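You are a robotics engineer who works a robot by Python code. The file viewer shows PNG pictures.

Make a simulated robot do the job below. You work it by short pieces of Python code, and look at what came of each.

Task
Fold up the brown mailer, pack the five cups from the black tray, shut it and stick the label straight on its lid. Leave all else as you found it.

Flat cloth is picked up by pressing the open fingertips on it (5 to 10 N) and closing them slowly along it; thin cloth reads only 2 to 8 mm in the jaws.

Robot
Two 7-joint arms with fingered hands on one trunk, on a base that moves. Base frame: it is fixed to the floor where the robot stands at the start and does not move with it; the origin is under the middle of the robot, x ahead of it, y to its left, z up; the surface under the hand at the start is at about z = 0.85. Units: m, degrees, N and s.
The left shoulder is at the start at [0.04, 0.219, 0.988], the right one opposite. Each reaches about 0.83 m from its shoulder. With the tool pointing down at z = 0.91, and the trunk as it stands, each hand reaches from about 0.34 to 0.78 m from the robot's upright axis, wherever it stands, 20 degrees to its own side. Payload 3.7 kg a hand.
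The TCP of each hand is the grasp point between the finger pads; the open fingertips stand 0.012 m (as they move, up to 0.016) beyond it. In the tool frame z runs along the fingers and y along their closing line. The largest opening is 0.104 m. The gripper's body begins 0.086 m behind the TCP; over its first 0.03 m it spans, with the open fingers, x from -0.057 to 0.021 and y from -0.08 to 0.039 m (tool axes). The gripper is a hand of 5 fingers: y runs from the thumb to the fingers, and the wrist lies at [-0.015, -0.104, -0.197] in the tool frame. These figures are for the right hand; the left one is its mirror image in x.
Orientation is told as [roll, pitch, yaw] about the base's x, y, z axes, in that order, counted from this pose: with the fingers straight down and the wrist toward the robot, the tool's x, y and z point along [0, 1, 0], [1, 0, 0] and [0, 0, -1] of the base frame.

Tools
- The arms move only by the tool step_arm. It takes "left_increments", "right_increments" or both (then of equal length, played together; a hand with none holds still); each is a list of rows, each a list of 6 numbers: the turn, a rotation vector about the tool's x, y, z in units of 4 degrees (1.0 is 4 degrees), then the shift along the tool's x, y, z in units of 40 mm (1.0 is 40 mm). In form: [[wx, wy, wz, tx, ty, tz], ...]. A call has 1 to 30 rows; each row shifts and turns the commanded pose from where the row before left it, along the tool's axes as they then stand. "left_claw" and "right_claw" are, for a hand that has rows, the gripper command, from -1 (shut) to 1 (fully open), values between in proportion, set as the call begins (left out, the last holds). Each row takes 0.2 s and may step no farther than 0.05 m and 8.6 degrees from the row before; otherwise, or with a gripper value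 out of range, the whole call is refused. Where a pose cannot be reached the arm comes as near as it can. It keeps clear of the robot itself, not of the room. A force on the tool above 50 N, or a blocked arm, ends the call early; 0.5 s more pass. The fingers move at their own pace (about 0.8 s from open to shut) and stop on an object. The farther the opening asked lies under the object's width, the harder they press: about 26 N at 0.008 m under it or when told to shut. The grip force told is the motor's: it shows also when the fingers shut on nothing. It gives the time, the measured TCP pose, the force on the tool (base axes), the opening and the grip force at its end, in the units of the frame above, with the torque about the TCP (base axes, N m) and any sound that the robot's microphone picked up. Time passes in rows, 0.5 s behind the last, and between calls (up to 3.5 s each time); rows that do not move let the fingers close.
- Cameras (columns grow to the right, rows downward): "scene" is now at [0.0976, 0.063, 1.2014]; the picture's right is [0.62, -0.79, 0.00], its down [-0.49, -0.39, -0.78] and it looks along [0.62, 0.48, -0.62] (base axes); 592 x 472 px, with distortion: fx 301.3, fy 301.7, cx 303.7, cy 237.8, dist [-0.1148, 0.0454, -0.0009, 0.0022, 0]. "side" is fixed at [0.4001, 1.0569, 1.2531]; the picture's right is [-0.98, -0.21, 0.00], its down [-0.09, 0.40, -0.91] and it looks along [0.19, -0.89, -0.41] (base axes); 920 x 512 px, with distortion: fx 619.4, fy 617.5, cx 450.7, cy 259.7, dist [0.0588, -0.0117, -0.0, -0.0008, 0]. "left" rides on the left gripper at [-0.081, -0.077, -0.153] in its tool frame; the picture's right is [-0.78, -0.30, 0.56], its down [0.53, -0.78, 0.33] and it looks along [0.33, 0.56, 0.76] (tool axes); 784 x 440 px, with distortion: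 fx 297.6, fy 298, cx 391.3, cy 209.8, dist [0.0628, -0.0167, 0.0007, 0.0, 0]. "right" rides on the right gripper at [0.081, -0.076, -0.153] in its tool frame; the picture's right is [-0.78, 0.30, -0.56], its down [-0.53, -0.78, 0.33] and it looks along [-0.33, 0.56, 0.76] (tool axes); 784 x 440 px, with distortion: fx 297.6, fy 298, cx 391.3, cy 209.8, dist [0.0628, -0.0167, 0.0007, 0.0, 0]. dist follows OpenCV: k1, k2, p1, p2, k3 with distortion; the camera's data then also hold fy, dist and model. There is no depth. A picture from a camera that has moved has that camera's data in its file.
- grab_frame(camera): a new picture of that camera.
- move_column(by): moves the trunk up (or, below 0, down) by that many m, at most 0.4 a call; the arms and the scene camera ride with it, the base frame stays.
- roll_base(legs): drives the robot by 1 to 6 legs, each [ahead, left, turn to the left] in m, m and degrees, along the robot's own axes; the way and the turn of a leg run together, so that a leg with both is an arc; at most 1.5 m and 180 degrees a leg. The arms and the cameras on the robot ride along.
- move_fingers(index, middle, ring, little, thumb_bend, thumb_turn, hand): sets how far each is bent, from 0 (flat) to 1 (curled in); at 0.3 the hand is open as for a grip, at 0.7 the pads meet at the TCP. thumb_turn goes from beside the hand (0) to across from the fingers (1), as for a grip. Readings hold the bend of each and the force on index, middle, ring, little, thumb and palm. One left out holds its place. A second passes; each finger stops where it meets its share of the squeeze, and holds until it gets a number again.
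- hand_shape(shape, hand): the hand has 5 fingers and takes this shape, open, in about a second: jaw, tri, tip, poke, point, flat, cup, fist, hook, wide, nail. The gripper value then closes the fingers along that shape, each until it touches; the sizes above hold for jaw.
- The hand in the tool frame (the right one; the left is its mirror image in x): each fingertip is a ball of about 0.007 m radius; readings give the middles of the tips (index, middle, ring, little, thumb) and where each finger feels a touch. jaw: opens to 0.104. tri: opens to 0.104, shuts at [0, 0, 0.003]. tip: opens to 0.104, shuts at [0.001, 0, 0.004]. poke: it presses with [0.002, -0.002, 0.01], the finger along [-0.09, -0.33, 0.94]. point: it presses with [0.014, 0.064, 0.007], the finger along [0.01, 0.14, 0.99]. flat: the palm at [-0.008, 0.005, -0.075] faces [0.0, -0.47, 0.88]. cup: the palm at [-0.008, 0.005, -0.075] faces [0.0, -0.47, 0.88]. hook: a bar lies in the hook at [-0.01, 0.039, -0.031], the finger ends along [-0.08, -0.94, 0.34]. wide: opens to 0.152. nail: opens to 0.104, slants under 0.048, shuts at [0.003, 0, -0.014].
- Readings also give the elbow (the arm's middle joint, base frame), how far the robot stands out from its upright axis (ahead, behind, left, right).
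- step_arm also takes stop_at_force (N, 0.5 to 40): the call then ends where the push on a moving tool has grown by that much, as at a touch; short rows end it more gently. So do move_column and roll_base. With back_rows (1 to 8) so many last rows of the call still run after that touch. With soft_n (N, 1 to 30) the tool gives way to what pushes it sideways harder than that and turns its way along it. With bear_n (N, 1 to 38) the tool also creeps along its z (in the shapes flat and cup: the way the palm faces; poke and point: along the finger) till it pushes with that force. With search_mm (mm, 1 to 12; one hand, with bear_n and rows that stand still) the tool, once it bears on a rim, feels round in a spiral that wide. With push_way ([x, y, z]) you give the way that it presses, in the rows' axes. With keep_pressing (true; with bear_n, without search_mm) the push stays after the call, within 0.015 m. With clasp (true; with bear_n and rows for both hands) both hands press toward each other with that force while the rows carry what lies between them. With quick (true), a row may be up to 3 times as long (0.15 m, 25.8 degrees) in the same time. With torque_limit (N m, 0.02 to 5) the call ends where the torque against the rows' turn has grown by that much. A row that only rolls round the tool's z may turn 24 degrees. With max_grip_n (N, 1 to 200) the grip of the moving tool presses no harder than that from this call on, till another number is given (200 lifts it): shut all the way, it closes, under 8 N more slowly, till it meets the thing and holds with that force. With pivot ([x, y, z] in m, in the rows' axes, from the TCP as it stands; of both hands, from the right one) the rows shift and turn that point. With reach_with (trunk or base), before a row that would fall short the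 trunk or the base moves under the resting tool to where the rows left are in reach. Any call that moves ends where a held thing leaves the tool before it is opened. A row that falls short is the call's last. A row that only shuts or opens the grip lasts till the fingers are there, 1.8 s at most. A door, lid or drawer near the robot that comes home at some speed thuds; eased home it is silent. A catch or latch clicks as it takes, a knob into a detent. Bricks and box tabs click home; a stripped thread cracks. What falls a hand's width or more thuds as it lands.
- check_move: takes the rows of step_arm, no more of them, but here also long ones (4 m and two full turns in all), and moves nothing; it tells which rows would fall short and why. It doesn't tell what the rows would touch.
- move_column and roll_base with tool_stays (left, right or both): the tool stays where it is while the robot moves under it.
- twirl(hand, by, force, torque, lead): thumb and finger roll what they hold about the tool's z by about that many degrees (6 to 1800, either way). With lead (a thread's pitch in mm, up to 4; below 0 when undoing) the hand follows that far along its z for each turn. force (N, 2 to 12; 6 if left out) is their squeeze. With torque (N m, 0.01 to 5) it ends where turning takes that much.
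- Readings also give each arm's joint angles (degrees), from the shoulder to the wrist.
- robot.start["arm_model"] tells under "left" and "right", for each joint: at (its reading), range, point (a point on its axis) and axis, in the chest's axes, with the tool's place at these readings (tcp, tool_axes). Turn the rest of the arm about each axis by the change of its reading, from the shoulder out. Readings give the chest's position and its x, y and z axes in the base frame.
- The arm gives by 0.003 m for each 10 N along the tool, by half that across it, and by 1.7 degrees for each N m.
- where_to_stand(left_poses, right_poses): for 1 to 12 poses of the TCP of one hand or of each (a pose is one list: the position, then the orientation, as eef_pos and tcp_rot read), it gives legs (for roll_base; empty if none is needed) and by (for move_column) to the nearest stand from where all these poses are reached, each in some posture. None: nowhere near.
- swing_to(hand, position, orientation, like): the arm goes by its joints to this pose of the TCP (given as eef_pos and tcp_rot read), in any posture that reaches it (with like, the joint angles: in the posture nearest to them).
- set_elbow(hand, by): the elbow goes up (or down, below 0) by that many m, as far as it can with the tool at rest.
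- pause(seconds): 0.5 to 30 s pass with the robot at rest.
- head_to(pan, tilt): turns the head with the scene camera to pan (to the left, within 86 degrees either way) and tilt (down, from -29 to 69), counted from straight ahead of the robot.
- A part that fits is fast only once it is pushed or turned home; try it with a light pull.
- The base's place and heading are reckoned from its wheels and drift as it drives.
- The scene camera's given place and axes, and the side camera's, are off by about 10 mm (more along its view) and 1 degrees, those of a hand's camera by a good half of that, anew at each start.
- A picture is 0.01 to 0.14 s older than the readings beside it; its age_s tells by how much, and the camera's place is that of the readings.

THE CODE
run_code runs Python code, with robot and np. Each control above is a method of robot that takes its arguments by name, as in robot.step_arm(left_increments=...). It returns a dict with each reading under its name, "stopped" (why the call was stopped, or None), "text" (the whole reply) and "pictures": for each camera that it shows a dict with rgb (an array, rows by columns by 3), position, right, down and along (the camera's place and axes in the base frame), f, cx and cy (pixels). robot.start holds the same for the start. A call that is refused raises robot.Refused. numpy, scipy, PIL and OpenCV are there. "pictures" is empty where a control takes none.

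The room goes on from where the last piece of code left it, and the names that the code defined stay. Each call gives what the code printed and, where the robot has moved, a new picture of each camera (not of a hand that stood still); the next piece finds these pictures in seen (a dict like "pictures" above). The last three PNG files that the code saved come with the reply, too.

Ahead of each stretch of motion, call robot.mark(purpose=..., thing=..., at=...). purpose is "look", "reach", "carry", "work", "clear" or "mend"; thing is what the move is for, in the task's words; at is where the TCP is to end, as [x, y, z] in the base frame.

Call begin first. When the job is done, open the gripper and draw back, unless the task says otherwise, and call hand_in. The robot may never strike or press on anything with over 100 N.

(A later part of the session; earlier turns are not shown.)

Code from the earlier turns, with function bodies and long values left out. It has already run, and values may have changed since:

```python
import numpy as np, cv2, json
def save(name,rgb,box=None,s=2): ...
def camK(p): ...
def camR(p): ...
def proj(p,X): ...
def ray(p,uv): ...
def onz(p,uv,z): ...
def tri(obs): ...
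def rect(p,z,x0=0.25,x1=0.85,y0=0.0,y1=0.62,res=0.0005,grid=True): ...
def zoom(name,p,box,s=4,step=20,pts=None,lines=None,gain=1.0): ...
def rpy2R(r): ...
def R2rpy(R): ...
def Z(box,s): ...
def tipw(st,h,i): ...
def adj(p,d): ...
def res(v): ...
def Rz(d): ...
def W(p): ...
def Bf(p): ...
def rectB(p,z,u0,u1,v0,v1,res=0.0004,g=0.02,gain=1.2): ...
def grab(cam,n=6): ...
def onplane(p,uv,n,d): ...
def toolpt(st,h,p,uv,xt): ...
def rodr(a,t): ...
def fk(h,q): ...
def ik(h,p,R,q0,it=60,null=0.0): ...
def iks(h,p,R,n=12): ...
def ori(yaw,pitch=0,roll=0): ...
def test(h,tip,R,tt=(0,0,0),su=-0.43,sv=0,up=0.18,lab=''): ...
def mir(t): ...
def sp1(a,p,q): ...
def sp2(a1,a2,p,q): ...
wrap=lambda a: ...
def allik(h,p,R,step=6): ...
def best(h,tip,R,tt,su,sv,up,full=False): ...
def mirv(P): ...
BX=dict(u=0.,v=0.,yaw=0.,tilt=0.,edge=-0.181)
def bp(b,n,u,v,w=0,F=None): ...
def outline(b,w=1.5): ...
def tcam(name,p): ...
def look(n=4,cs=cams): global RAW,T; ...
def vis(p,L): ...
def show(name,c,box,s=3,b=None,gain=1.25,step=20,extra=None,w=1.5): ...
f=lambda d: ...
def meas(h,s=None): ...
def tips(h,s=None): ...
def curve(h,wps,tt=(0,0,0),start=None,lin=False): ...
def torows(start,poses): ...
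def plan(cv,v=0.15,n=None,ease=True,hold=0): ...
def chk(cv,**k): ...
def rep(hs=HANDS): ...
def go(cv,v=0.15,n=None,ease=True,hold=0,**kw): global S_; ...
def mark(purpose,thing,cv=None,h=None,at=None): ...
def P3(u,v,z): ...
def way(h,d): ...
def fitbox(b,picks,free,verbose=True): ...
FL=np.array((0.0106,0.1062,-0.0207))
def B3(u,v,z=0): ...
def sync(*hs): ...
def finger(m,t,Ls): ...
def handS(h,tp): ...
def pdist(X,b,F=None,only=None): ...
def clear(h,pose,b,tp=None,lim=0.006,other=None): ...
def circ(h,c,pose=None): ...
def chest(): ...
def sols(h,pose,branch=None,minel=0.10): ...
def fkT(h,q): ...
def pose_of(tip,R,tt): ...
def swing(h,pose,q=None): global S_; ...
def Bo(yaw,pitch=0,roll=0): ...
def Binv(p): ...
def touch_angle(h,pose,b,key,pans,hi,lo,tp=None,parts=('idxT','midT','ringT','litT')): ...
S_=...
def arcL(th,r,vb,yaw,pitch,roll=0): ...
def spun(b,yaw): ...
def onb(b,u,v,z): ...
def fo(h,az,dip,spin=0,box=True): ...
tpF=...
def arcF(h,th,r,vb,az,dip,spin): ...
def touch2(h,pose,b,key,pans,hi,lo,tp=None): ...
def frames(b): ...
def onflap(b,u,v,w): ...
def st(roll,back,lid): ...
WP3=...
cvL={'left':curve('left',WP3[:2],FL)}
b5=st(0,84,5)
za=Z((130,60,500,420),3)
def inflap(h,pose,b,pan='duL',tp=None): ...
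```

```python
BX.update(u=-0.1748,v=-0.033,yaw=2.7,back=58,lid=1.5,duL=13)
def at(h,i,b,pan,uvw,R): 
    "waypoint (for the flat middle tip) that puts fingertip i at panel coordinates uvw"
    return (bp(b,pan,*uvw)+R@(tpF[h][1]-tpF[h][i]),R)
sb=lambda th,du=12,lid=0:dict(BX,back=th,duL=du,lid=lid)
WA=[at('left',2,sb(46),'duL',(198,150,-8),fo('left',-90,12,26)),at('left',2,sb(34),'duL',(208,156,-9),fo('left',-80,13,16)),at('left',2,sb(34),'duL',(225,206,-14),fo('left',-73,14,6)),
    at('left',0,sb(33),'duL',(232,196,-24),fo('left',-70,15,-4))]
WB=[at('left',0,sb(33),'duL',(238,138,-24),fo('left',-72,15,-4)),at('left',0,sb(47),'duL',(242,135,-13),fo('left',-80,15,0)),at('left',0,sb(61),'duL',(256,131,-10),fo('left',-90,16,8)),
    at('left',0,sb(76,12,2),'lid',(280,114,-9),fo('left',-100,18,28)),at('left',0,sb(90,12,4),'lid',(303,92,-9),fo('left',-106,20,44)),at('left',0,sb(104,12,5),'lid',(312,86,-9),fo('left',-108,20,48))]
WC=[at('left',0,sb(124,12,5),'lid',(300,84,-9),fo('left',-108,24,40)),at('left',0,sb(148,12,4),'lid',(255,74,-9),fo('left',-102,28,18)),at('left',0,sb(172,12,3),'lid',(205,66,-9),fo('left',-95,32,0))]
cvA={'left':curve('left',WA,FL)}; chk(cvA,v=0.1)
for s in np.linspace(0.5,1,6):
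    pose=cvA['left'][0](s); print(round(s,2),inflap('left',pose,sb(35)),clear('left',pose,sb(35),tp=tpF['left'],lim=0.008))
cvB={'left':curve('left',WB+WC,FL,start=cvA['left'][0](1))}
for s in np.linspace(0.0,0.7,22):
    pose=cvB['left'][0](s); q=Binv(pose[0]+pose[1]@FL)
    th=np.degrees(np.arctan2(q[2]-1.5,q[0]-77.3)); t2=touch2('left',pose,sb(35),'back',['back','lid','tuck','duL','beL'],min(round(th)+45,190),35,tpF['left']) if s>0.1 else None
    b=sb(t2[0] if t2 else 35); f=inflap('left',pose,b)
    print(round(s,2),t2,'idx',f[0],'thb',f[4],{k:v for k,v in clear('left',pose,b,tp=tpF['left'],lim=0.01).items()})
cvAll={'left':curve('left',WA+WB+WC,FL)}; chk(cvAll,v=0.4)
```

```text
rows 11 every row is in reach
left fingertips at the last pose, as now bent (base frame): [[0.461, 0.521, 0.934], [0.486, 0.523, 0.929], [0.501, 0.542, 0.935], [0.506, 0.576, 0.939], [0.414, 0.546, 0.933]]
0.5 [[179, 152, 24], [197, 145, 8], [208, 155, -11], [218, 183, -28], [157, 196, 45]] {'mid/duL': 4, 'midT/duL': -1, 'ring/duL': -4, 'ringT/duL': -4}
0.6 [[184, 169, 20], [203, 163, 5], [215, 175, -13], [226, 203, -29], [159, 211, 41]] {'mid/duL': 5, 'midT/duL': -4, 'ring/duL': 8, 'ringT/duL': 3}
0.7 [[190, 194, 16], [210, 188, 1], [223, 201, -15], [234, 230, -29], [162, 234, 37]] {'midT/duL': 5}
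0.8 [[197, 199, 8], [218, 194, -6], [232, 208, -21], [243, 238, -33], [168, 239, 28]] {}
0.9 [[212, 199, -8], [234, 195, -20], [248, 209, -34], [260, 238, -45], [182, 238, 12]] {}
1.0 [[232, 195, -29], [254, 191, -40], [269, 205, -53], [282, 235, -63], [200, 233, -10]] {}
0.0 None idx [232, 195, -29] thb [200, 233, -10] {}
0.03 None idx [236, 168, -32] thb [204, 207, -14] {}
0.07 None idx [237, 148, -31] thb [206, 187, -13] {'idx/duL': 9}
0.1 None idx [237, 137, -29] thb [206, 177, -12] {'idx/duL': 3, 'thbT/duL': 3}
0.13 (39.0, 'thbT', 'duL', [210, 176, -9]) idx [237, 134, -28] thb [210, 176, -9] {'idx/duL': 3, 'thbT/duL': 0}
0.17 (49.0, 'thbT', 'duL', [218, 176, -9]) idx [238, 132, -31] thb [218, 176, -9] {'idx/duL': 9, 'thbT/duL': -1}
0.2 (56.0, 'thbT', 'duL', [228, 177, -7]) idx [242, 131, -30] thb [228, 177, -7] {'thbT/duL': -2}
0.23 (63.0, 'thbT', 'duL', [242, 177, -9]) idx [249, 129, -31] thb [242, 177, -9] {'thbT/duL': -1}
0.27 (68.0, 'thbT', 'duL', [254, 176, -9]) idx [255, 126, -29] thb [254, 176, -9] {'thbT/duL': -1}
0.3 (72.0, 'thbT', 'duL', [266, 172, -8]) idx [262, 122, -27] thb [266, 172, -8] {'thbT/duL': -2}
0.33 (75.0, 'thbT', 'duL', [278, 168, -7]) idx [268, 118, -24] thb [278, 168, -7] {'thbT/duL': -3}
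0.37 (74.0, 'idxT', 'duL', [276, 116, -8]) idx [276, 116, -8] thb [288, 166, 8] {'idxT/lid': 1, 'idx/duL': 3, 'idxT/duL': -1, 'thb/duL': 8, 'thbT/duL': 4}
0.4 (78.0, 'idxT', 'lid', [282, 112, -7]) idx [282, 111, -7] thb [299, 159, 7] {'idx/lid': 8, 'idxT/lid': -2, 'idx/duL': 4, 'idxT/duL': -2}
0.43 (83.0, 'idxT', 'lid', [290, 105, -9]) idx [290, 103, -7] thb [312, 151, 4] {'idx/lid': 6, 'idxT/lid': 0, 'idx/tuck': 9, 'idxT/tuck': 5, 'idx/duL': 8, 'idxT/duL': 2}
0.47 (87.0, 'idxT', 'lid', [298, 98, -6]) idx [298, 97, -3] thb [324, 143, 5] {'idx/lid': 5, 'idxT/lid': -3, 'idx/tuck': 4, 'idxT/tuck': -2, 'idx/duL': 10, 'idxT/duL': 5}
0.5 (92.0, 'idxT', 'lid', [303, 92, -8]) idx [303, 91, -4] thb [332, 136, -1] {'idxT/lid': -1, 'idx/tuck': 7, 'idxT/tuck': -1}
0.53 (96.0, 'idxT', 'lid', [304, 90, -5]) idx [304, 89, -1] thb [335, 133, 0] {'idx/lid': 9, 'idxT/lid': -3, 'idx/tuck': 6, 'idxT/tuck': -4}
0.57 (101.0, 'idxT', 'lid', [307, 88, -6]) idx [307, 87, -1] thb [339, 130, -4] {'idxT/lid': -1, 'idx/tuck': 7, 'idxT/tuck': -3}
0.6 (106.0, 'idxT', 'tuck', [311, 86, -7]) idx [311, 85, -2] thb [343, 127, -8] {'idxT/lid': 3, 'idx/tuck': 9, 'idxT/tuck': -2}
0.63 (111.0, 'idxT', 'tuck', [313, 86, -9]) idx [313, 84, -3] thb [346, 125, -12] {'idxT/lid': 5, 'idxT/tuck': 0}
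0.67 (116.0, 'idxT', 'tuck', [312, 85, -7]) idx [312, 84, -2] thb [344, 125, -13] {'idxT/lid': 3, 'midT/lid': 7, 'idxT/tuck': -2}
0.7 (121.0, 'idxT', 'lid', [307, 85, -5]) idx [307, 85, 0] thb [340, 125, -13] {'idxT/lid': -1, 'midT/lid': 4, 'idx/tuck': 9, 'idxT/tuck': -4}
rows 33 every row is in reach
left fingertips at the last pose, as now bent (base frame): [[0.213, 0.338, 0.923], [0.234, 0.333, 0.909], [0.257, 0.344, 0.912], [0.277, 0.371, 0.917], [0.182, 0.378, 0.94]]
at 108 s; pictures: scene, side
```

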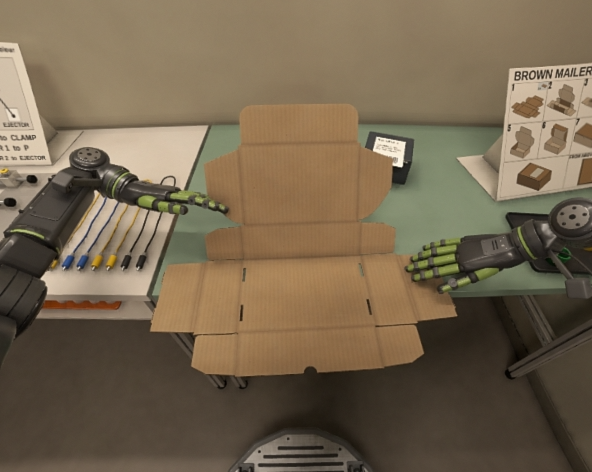

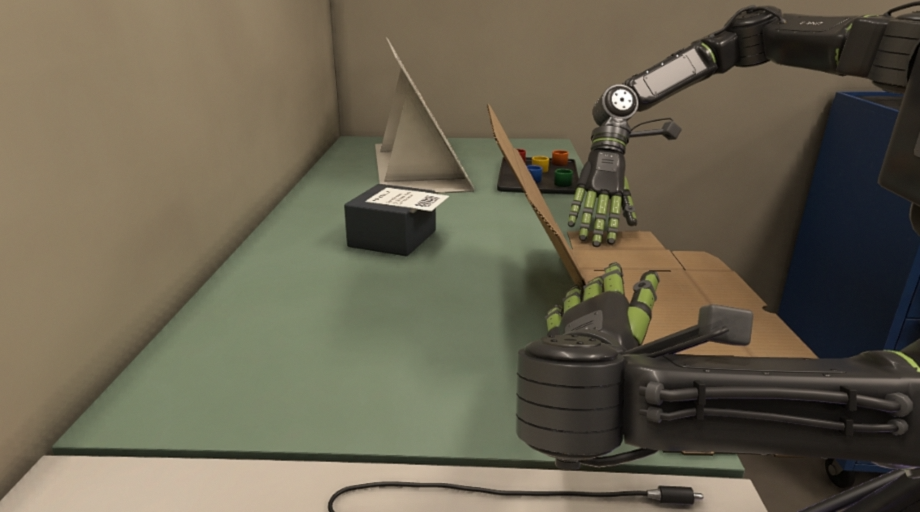

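```python
WA=[at('left',2,sb(46),'duL',(198,152,-8),fo('left',-90,12,26)),at('left',2,sb(36),'duL',(206,160,-9),fo('left',-82,12,20)),at('left',2,sb(35),'duL',(218,210,-10),fo('left',-77,12,12)),
    at('left',0,sb(33),'duL',(232,200,-19),fo('left',-75,11,0))]
WB=[at('left',0,sb(33),'duL',(238,149,-20),fo('left',-77,11,0)),at('left',0,sb(46),'duL',(246,148,-13),fo('left',-83,12,10)),at('left',0,sb(58),'duL',(260,146,-10),fo('left',-91,15,30)),
    at('left',0,sb(68,12,2),'lid',(277,116,-9),fo('left',-98,18,44)),at('left',0,sb(78,12,3),'lid',(290,92,-9),fo('left',-103,20,48)),at('left',0,sb(91,12,4),'lid',(308,85,-9),fo('left',-107,20,48)),at('left',0,sb(105,12,5),'lid',(314,85,-9),fo('left',-108,21,47))]
cvA={'left':curve('left',WA,FL)}
for s in np.linspace(0.5,1,6):
    pose=cvA['left'][0](s); print(round(s,2),inflap('left',pose,sb(35)),clear('left',pose,sb(35),tp=tpF['left'],lim=0.008))
cvB={'left':curve('left',WB,FL,start=cvA['left'][0](1))}
for s in np.linspace(0.0,1,22):
    pose=cvB['left'][0](s); q=Binv(pose[0]+pose[1]@FL)
    th=np.degrees(np.arctan2(q[2]-1.5,q[0]-77.3)); t2=touch2('left',pose,sb(35),'back',['back','lid','tuck','duL','beL'],min(round(th)+45,190),35,tpF['left']) if s>0.1 else None
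    b=sb(t2[0] if t2 else 35); f=inflap('left',pose,b)
    print(round(s,2),t2,'idx',f[0],'thb',f[4],{k:v for k,v in clear('left',pose,b,tp=tpF['left'],lim=0.012).items() if 'thb' in k or 'mid' in k})
cvAll={'left':curve('left',WA+WB,FL)}; chk(cvAll,v=0.15)
```

```text
0.5 [[181, 165, 29], [198, 156, 12], [208, 167, -8], [218, 194, -26], [159, 208, 50]] {'midT/duL': 3, 'ring/duL': 0, 'ringT/duL': -3}
0.6 [[185, 190, 26], [203, 182, 10], [214, 194, -9], [224, 221, -26], [161, 233, 47]] {'midT/duL': 7}
0.7 [[188, 205, 23], [207, 199, 8], [218, 210, -10], [229, 238, -26], [161, 247, 43]] {}
0.8 [[195, 206, 14], [216, 200, 0], [228, 212, -17], [239, 240, -32], [168, 248, 33]] {}
0.9 [[212, 204, -2], [233, 198, -15], [246, 210, -31], [258, 239, -45], [182, 245, 15]] {}
1.0 [[232, 199, -24], [254, 193, -36], [268, 205, -51], [281, 234, -64], [201, 240, -9]] {}
0.0 None idx [232, 199, -24] thb [201, 240, -9] {}
0.05 None idx [236, 173, -27] thb [206, 214, -12] {}
0.1 None idx [237, 155, -27] thb [208, 196, -12] {}
0.14 None idx [238, 147, -24] thb [209, 190, -10] {'thbT/duL': 9}
0.19 (39.0, 'idx', 'duL', [247, 177, -8]) idx [241, 148, -16] thb [216, 192, 2] {'mid/duL': 11, 'thbT/duL': 7}
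0.24 (46.0, 'idx', 'duL', [255, 177, -8]) idx [246, 148, -14] thb [228, 194, 7] {'thbT/duL': 10}
0.29 (50.0, 'idx', 'duL', [260, 176, -10]) idx [249, 147, -14] thb [236, 194, 9] {'thbT/duL': 11}
0.33 (52.0, 'idx', 'duL', [265, 176, -8]) idx [252, 148, -10] thb [244, 195, 13] {}
0.38 (54.0, 'idx', 'duL', [269, 175, -8]) idx [255, 148, -8] thb [252, 195, 16] {}
0.43 (57.0, 'idxT', 'duL', [259, 147, -8]) idx [259, 147, -8] thb [261, 194, 15] {}
0.48 (60.0, 'idxT', 'duL', [265, 141, -7]) idx [265, 141, -7] thb [271, 189, 16] {'thbT/duL': 11}
0.52 (64.0, 'idxT', 'duL', [271, 128, -7]) idx [271, 128, -7] thb [283, 176, 15] {'thbT/duL': 8}
0.57 (68.0, 'idxT', 'lid', [277, 117, -5]) idx [277, 115, -6] thb [295, 162, 13] {'thbT/duL': 12}
0.62 (72.0, 'idxT', 'lid', [282, 106, -6]) idx [282, 105, -5] thb [304, 151, 12] {}
0.67 (77.0, 'idxT', 'lid', [287, 96, -8]) idx [287, 95, -5] thb [312, 140, 8] {}
0.71 (81.0, 'idxT', 'lid', [292, 91, -7]) idx [292, 90, -3] thb [320, 134, 7] {}
0.76 (85.0, 'idxT', 'lid', [299, 87, -5]) idx [299, 87, 0] thb [329, 131, 7] {}
0.81 (90.0, 'idxT', 'lid', [306, 86, -7]) idx [306, 85, -2] thb [336, 128, 2] {}
0.86 (94.0, 'idxT', 'lid', [308, 85, -6]) idx [308, 84, 0] thb [340, 127, 0] {'thbT/tuck': 11}
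0.9 (99.0, 'idxT', 'tuck', [310, 84, -8]) idx [310, 83, -2] thb [342, 126, -4] {'thbT/tuck': 11}
0.95 (103.0, 'idxT', 'tuck', [312, 84, -6]) idx [312, 84, 0] thb [344, 126, -5] {'midT/lid': 10, 'thbT/tuck': 11}
1.0 (108.0, 'idxT', 'tuck', [314, 85, -7]) idx [314, 84, -2] thb [347, 125, -9] {'midT/lid': 9, 'midT/tuck': 11, 'thbT/tuck': 12}
rows 24 every row is in reach
left fingertips at the last pose, as now bent (base frame): [[0.291, 0.369, 1.08], [0.303, 0.363, 1.058], [0.321, 0.376, 1.047], [0.336, 0.405, 1.039], [0.268, 0.408, 1.108]]
at 108 s; pictures: scene, side
```

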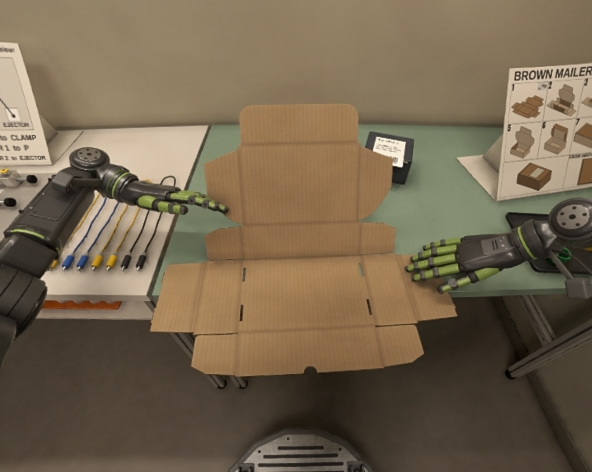

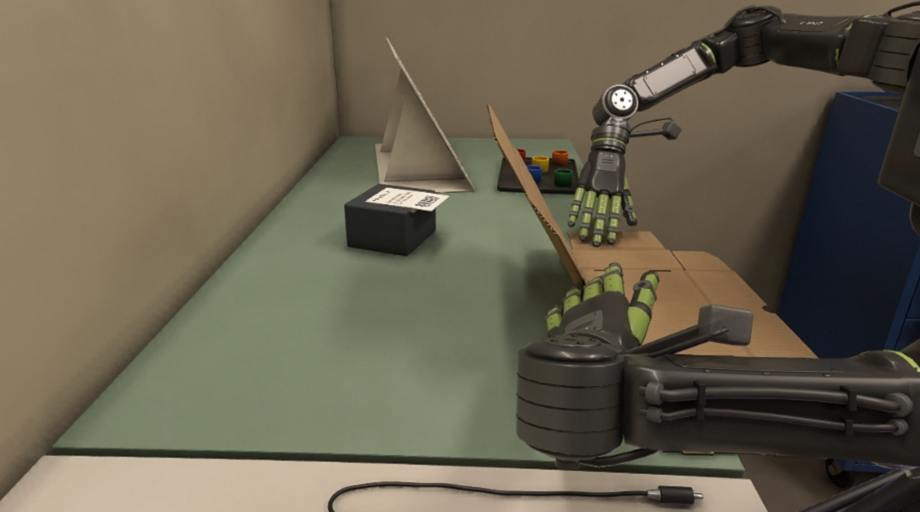

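```python
mark('mend','brown mailer',cvA); go(cvA,v=0.1)
look(4); show('a.png','scene',(130,60,500,420),3,sb(35)); show('b.png','left',(0,0,784,440),1.5,sb(35)); show('c.png','side',(360,140,920,512),2,sb(35))
```

```text
t 110.6 stopped: None {}
  left tcp [ 13.8 253.5  19.7] err [1.3 1.6 1.2] 0.3deg F [ 0.5  0.6 -0.2] ff [0.1, 0.0, 0.0, 0.0, 0.0, 0.0] open 0.0001 q [56, 36, -35, 41, 114, -82, -88] elb z 0.16
  right tcp [-159.2 -340.8  -10.6] err [ 2.1  5.  12.1] 4.5deg F [ 0.  -1.2 21.5] ff [0.0, 21.1, 0.1, 0.1, 0.1, 0.0] open 0.0 q [95, 74, -116, 100, 124, -49, -74] elb z 0.30
at 111 s; pictures: scene, left, side, a.png, b.png, c.png
```

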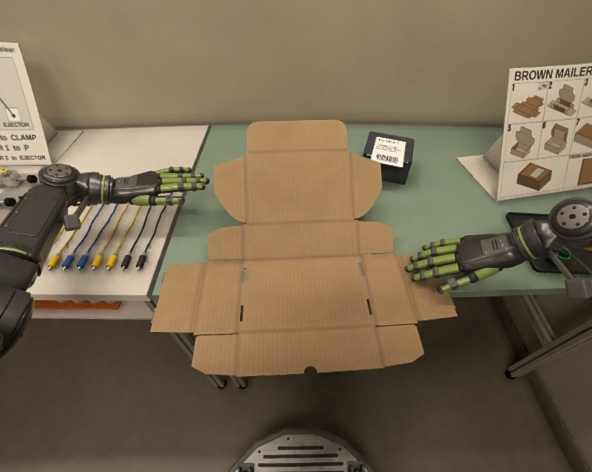

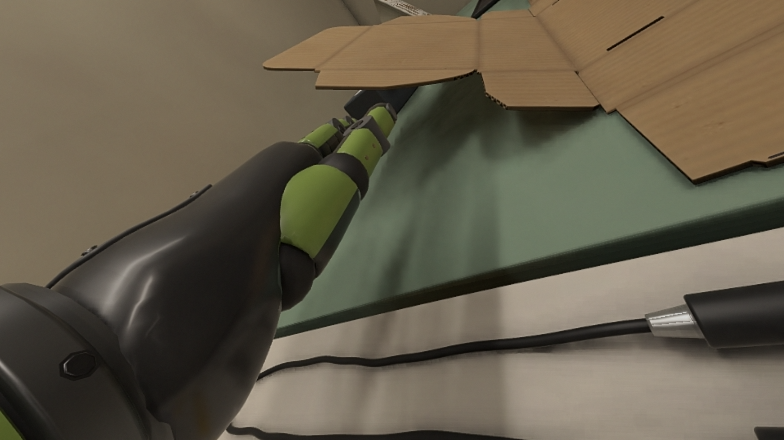

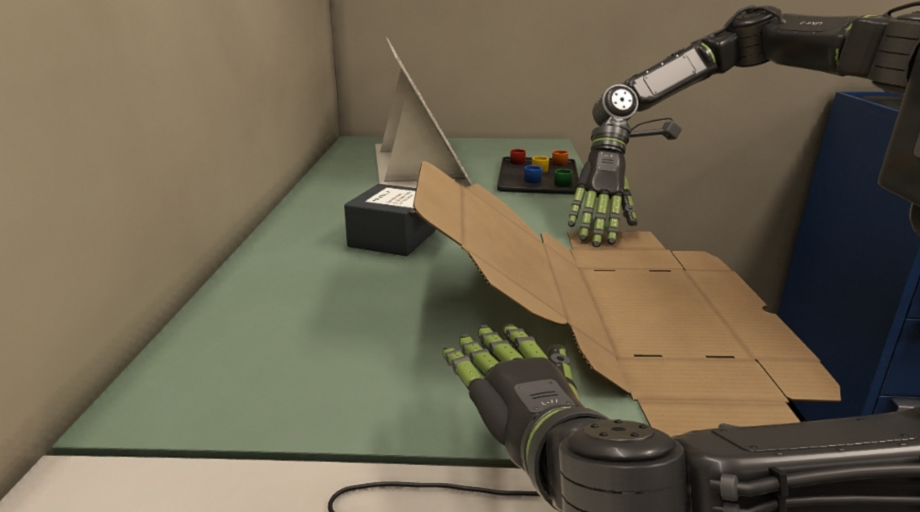

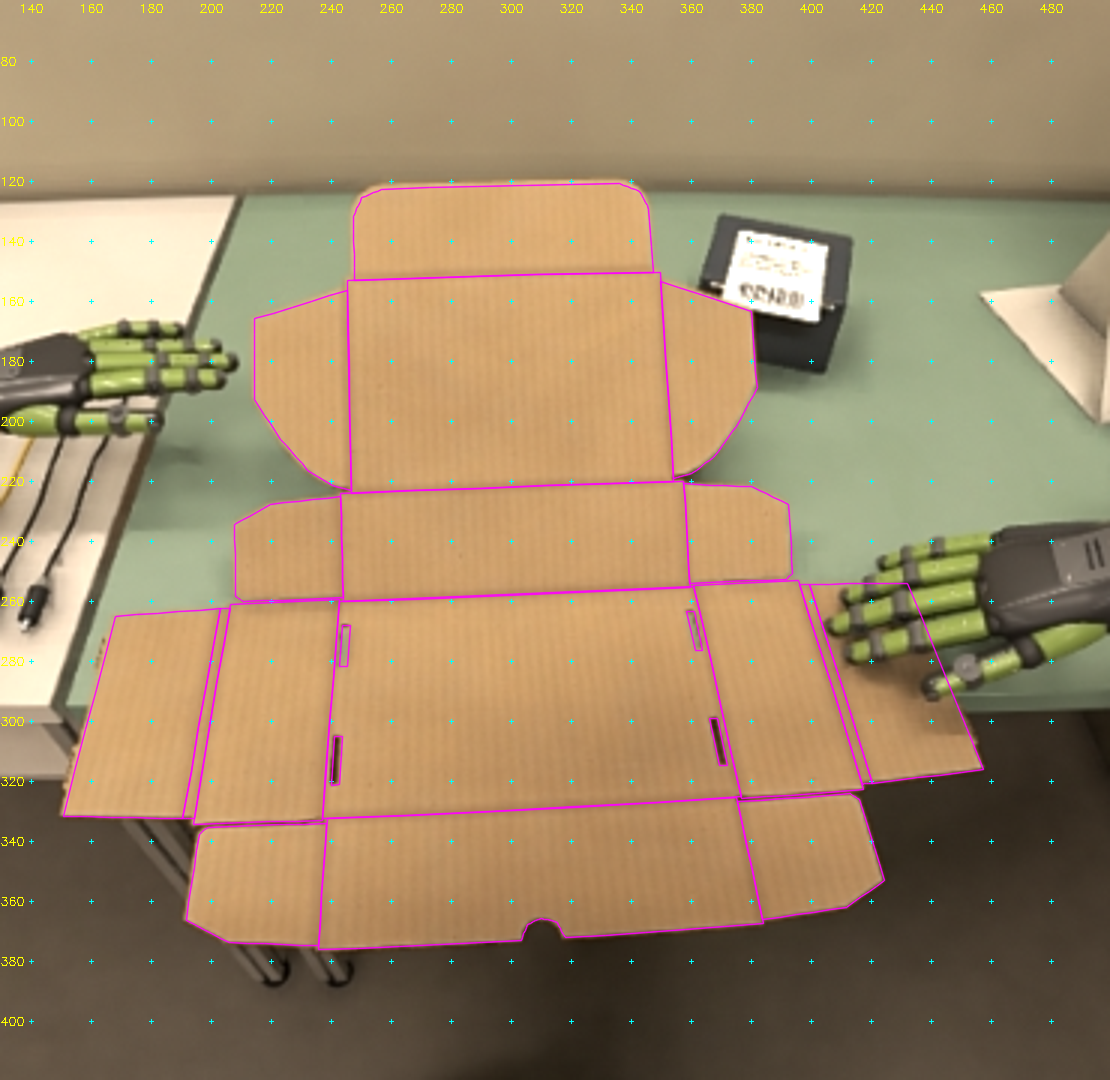

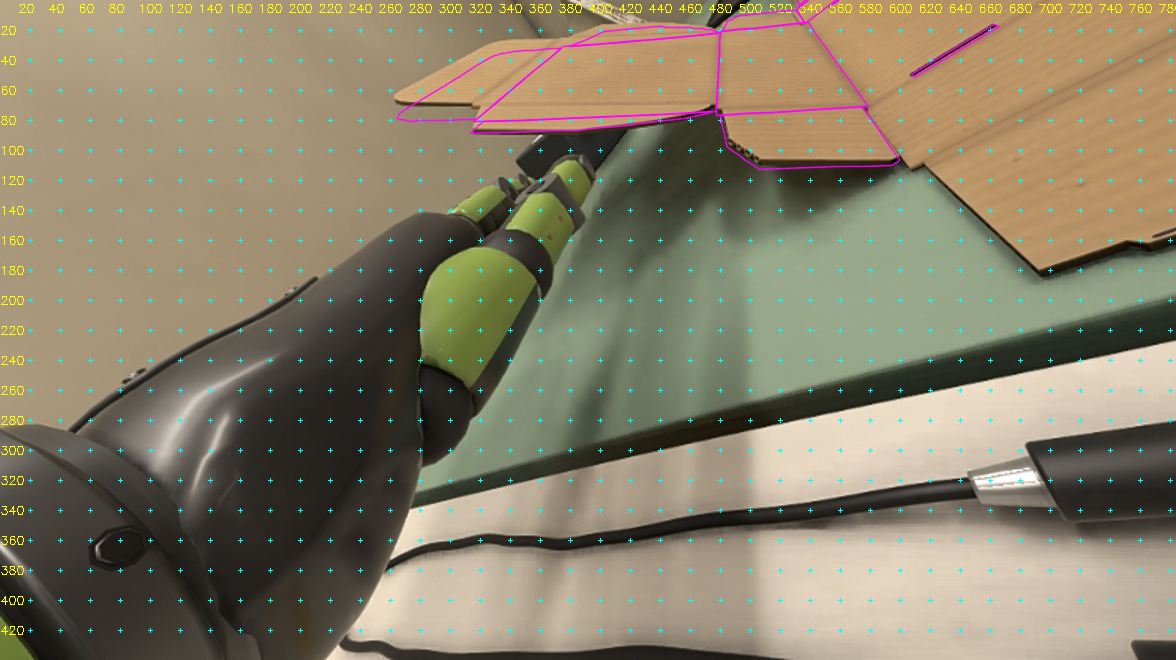

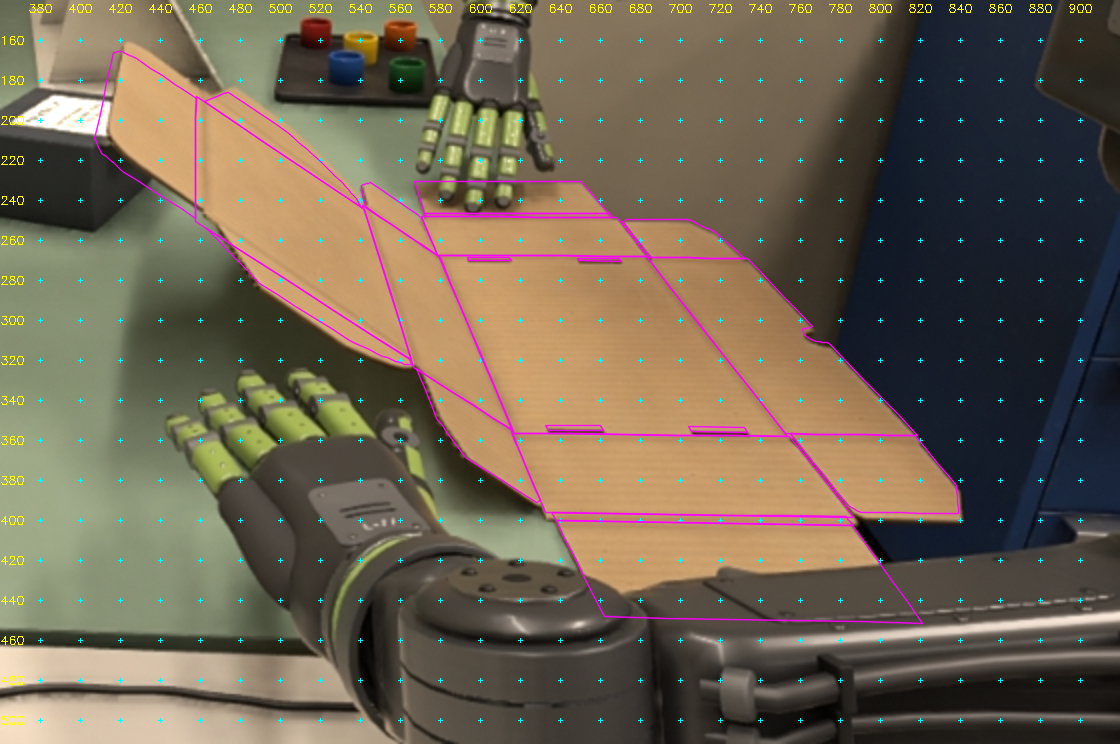

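```python
cv={'left':curve('left',WB[:4],FL)}
mark('work','brown mailer back wall',cv); go(cv,v=0.1,ease=False)
ff=S_['left_finger forces']; print(S_['left_touch'])
if max(ff[1:])<0.4 and 0.25<ff[0]<1.6:
    cv={'left':curve('left',WB[4:],FL)}; mark('work','brown mailer back wall',cv); go(cv,v=0.1,hold=2); print(S_['left_touch'],S_['left_mean force']); b=sb(105,10,5)
else: b=sb(68)
look(4); show('a.png','scene',(130,60,500,420),3,b); show('b.png','left',(0,0,784,440),1.5,b)
```

```text
t 113.5 stopped: None {}
  left tcp [-63.1 173.6 139.2] err [-0.2  3.1 -1. ] 0.5deg F [0.4 0.8 0.4] ff [0.6, 0.0, 0.1, 0.0, 0.0, 0.1] open 0.0962 q [70, 30, -45, 43, 117, -106, -40] elb z 0.22
  right tcp [-158.9 -340.9  -10.7] err [ 2.4  4.9 12. ] 4.5deg F [ 0.4 -0.7 22.2] ff [0.0, 21.5, 0.0, 0.1, 0.1, 0.1] open 0.0 q [95, 74, -116, 99, 124, -48, -74] elb z 0.30
[[-0.0169, 0.0957, -0.0226], None, None, None, None]
t 116.1 stopped: None {}
  left tcp [-198.9  141.6  188.9] err [-3.7  1.1 -1.5] 0.2deg F [ 0.8 -0.6  1.7] ff [0.8, 0.0, 0.0, 0.0, 0.1, 0.1] open 0.0962 q [61, 45, -43, 88, 129, -99, -16] elb z 0.20
  right tcp [-159.4 -340.4  -10.4] err [ 2.   5.4 12.3] 4.5deg F [-0.7 -0.8 21.6] ff [0.1, 21.5, 0.1, 0.0, 0.1, 0.0] open 0.0 q [95, 74, -116, 100, 124, -49, -74] elb z 0.29
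[[-0.0148, 0.0947, -0.02], None, None, None, None] [0.35, -0.14, 0.33]
at 116 s; pictures: scene, left, side, a.png, b.png
```

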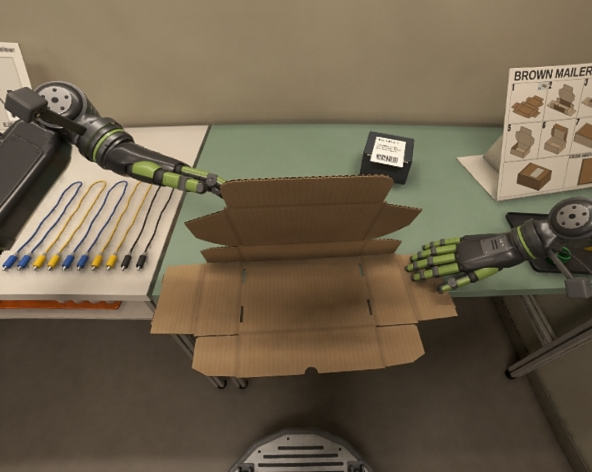

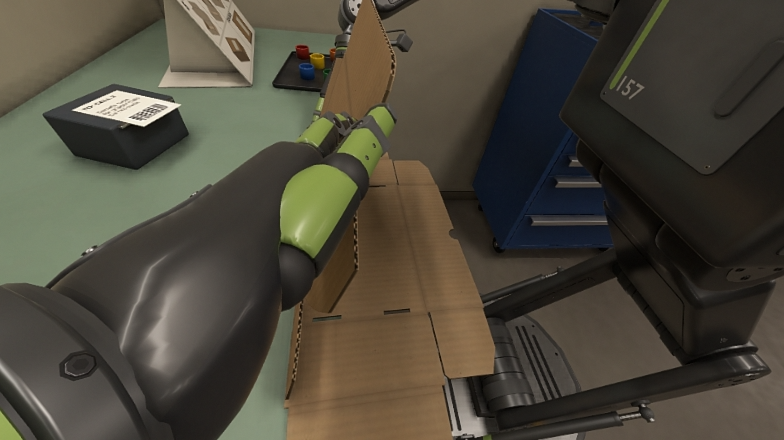

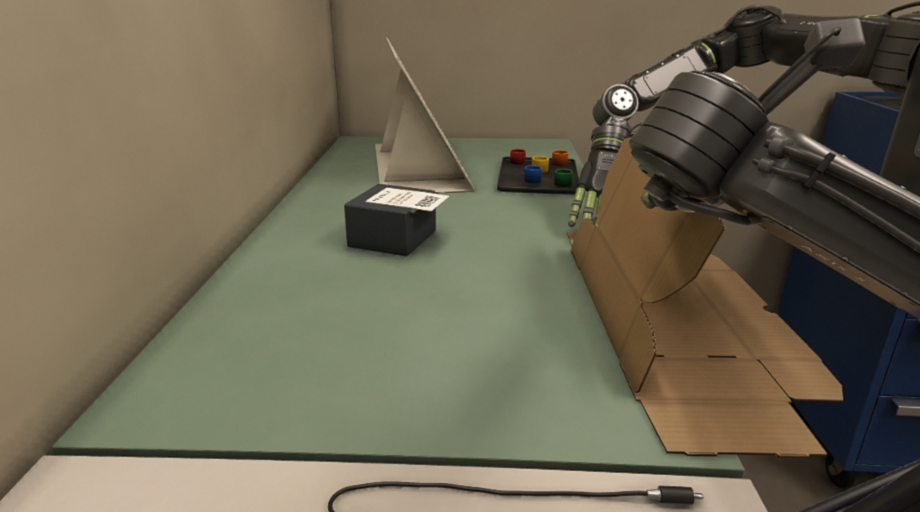

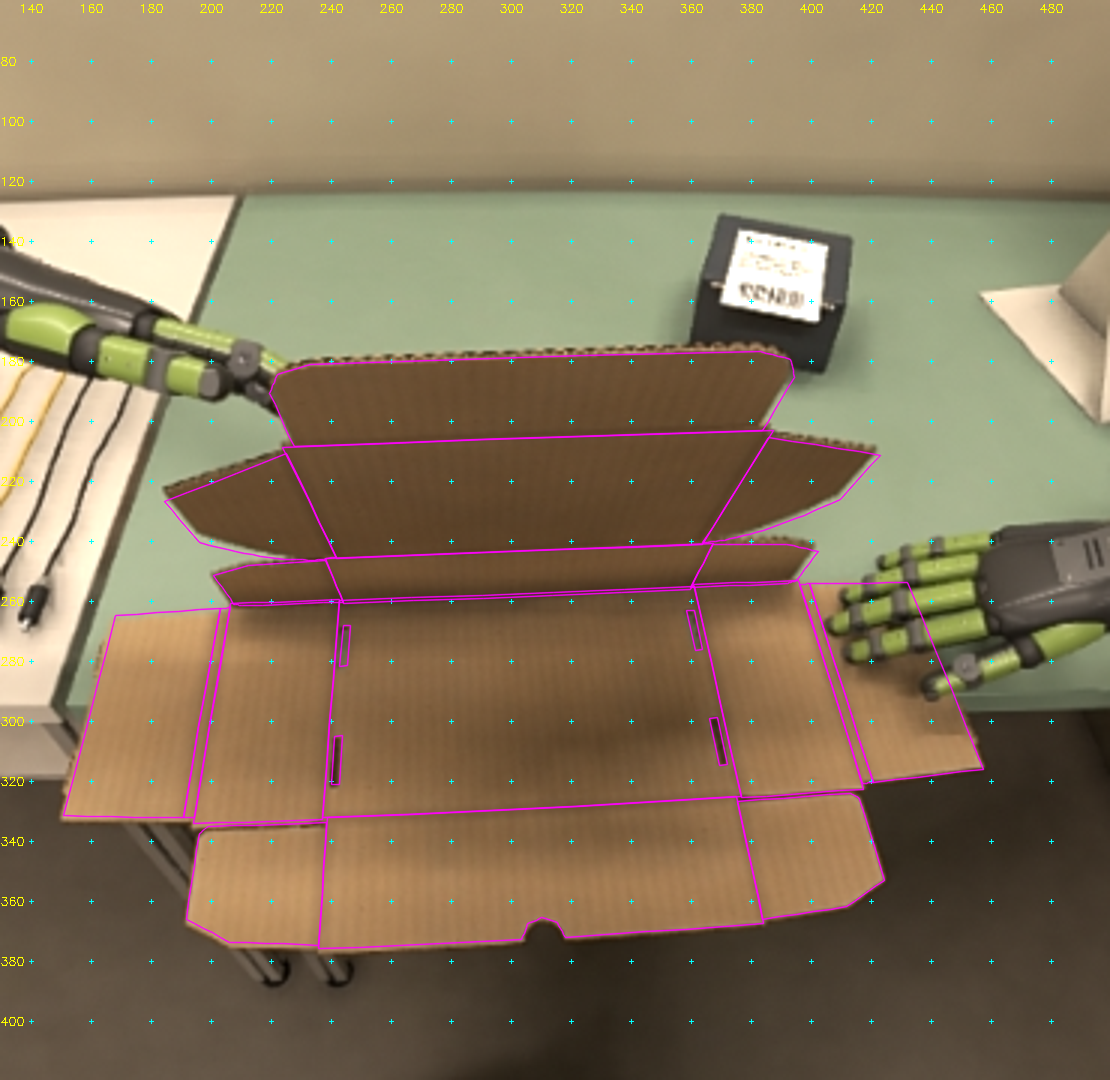

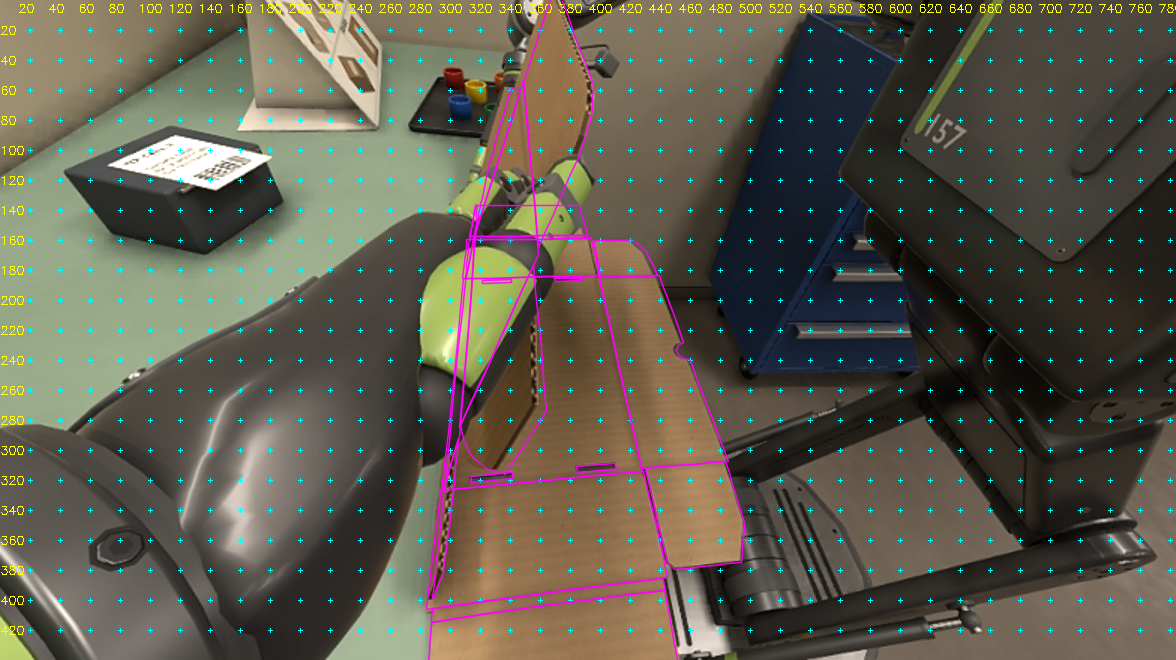

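```python
WC=[at('left',0,sb(126,8,5),'lid',(298,82,-9),fo('left',-108,24,38)),at('left',0,sb(148,8,4),'lid',(250,72,-9),fo('left',-102,28,18)),at('left',0,sb(162,8,3),'lid',(205,64,-9),fo('left',-98,31,8)),at('left',0,sb(173,8,1),'lid',(168,60,-9),fo('left',-95,33,0))]
cv={'left':curve('left',WC,FL)}; r=chk(cv,v=0.1)
cv={'left':curve('left',WC[:2],FL)}
mark('work','brown mailer back wall',cv); go(cv,v=0.11,hold=2); print(S_['left_touch'],S_['left_mean force']); b=sb(148,8,4)
look(4); show('a.png','scene',(130,120,500,470),3,b); show('b.png','side',(480,140,920,512),2.5,b); show('c.png','right',(200,0,700,300),2.2,b)
```

```text
rows 13 every row is in reach
left fingertips at the last pose, as now bent (base frame): [[0.271, 0.341, 0.872], [0.295, 0.335, 0.863], [0.315, 0.347, 0.866], [0.335, 0.37, 0.881], [0.238, 0.379, 0.888]]
t 118.6 stopped: None {}
  left tcp [-246.5  127.5   52.2] err [-2.1  1.5  0.2] 1.0deg F [-0.1  0.9  2.8] ff [0.5, 2.1, 0.1, 0.0, 0.0, 0.0] open 0.0962 q [39, 55, -41, 113, 110, -78, -42] elb z 0.16
  right tcp [-159.7 -340.7  -10.6] err [ 1.6  5.1 12.1] 4.4deg F [ 0.1 -1.6 20.9] ff [0.0, 20.5, 0.0, 0.0, 0.0, 0.1] open 0.0 q [95, 74, -116, 99, 124, -48, -74] elb z 0.30
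[[-0.0126, 0.0946, -0.0212], [0.0089, 0.1076, -0.0158], None, None, None] [-0.32, 0.45, 3.05]
at 119 s; pictures: scene, left, side, a.png, b.png, c.png
```

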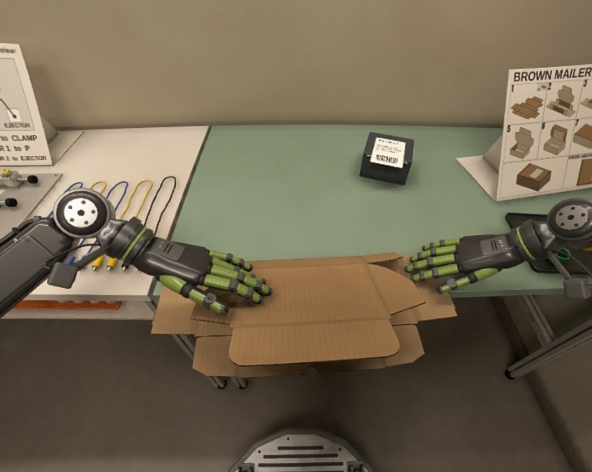

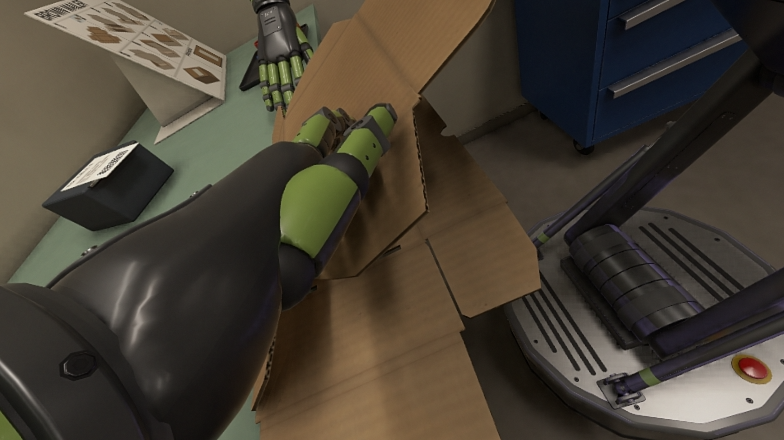

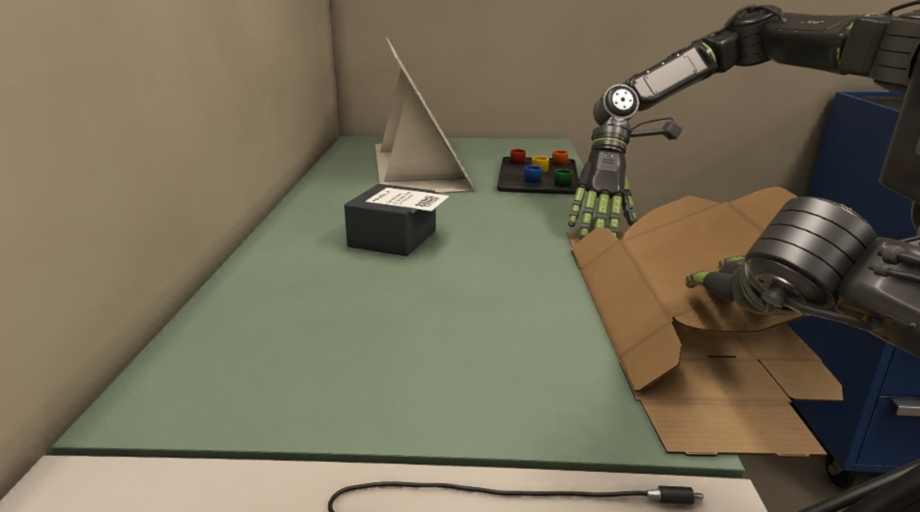

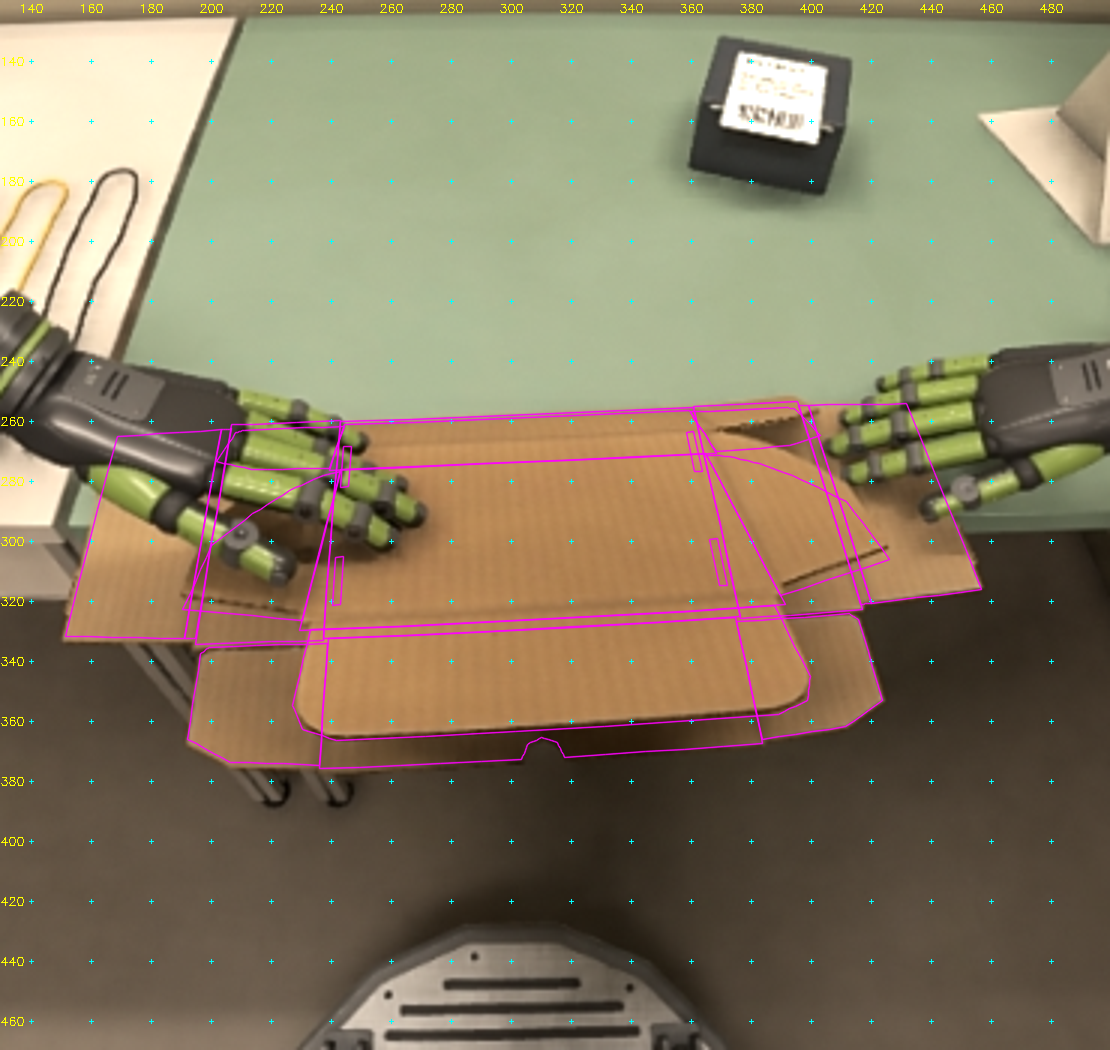

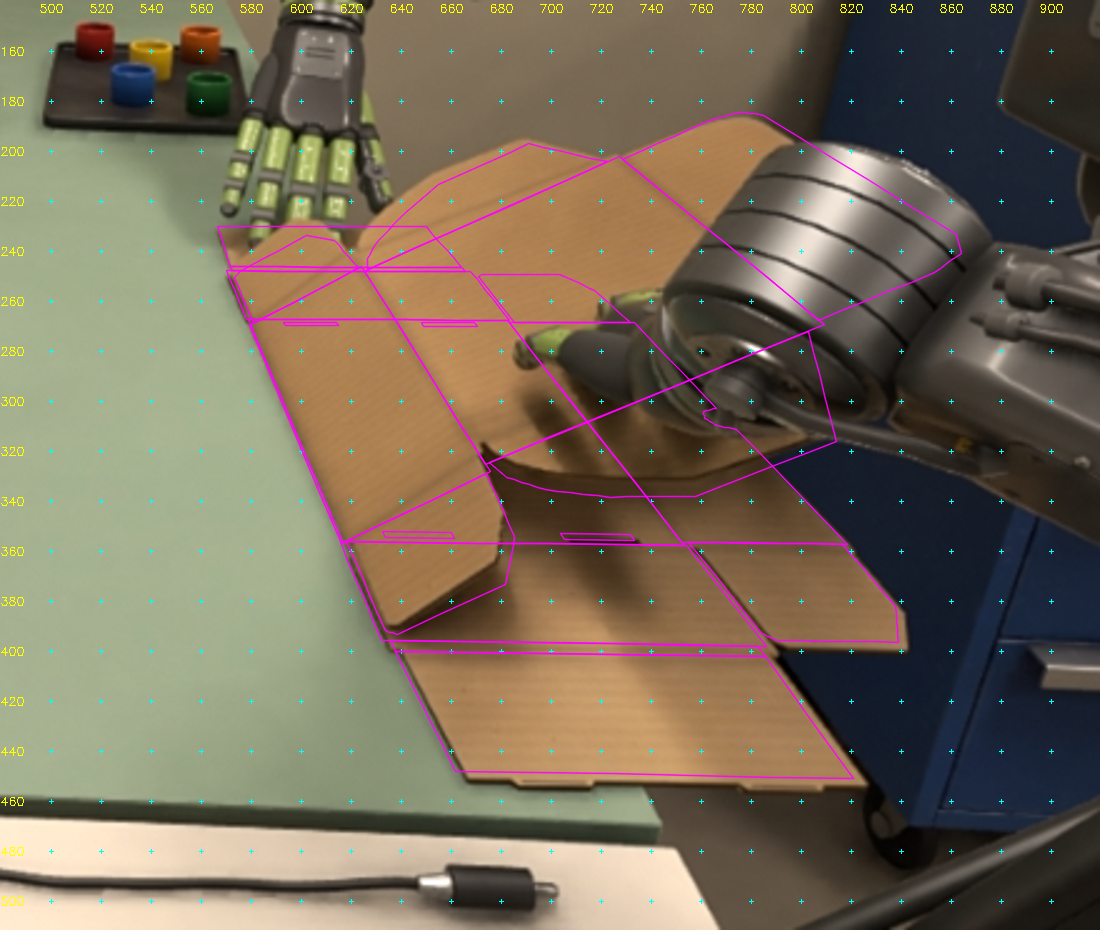

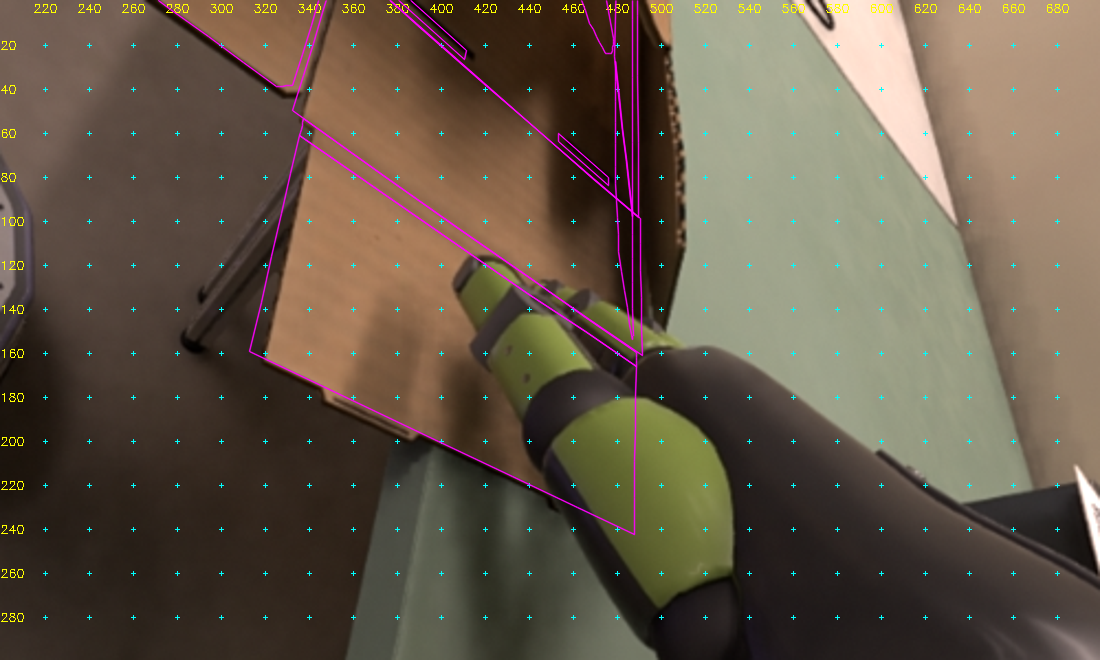

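```python
zb=Z((480,140,920,512),2.5); za=Z((130,120,500,470),3)
b=sb(140,8,14)
fitbox(b,[('side','beL',132.3,191,0,zb(494,562)),('side','beL',145.3,166,0,zb(502,513)),('side','back',151,-118,0,zb(357,253)),('side','duR',272,-175,0,zb(525,141)),('scene','duR',272,-175,0,za(888,546)),('scene','duL',272,175,0,za(181,595)),('scene','duR',295,-111,0,za(780,584)),('scene','tuck',370,86,0,za(335,736)),('scene','tuck',370,-86,0,za(780,709))],['back','lid','duL','tuck','beL'])
show('b.png','side',(540,140,860,440),3.5,b); show('a.png','scene',(130,220,500,400),3,b); show('c.png','left',(200,100,560,440),3,b)
print(inflap('left',meas('left'),b,'lid'))
```

```text
{'back': 142.0739, 'lid': 11.6446, 'duL': 6.4632, 'tuck': 1.0688, 'beL': -4.0261} [-1.4  0.3 -0.4  1.2 -1.2  0.4 -0.7 -1.8  0.7  0.8 -0.5  0.2  0.   0.5
  0.2 -0.3 -1.   0.1]
[[254, 74, -4], [232, 62, -8], [210, 71, -13], [189, 94, -28], [282, 118, -15]]
at 119 s; pictures: b.png, a.png, c.png
```

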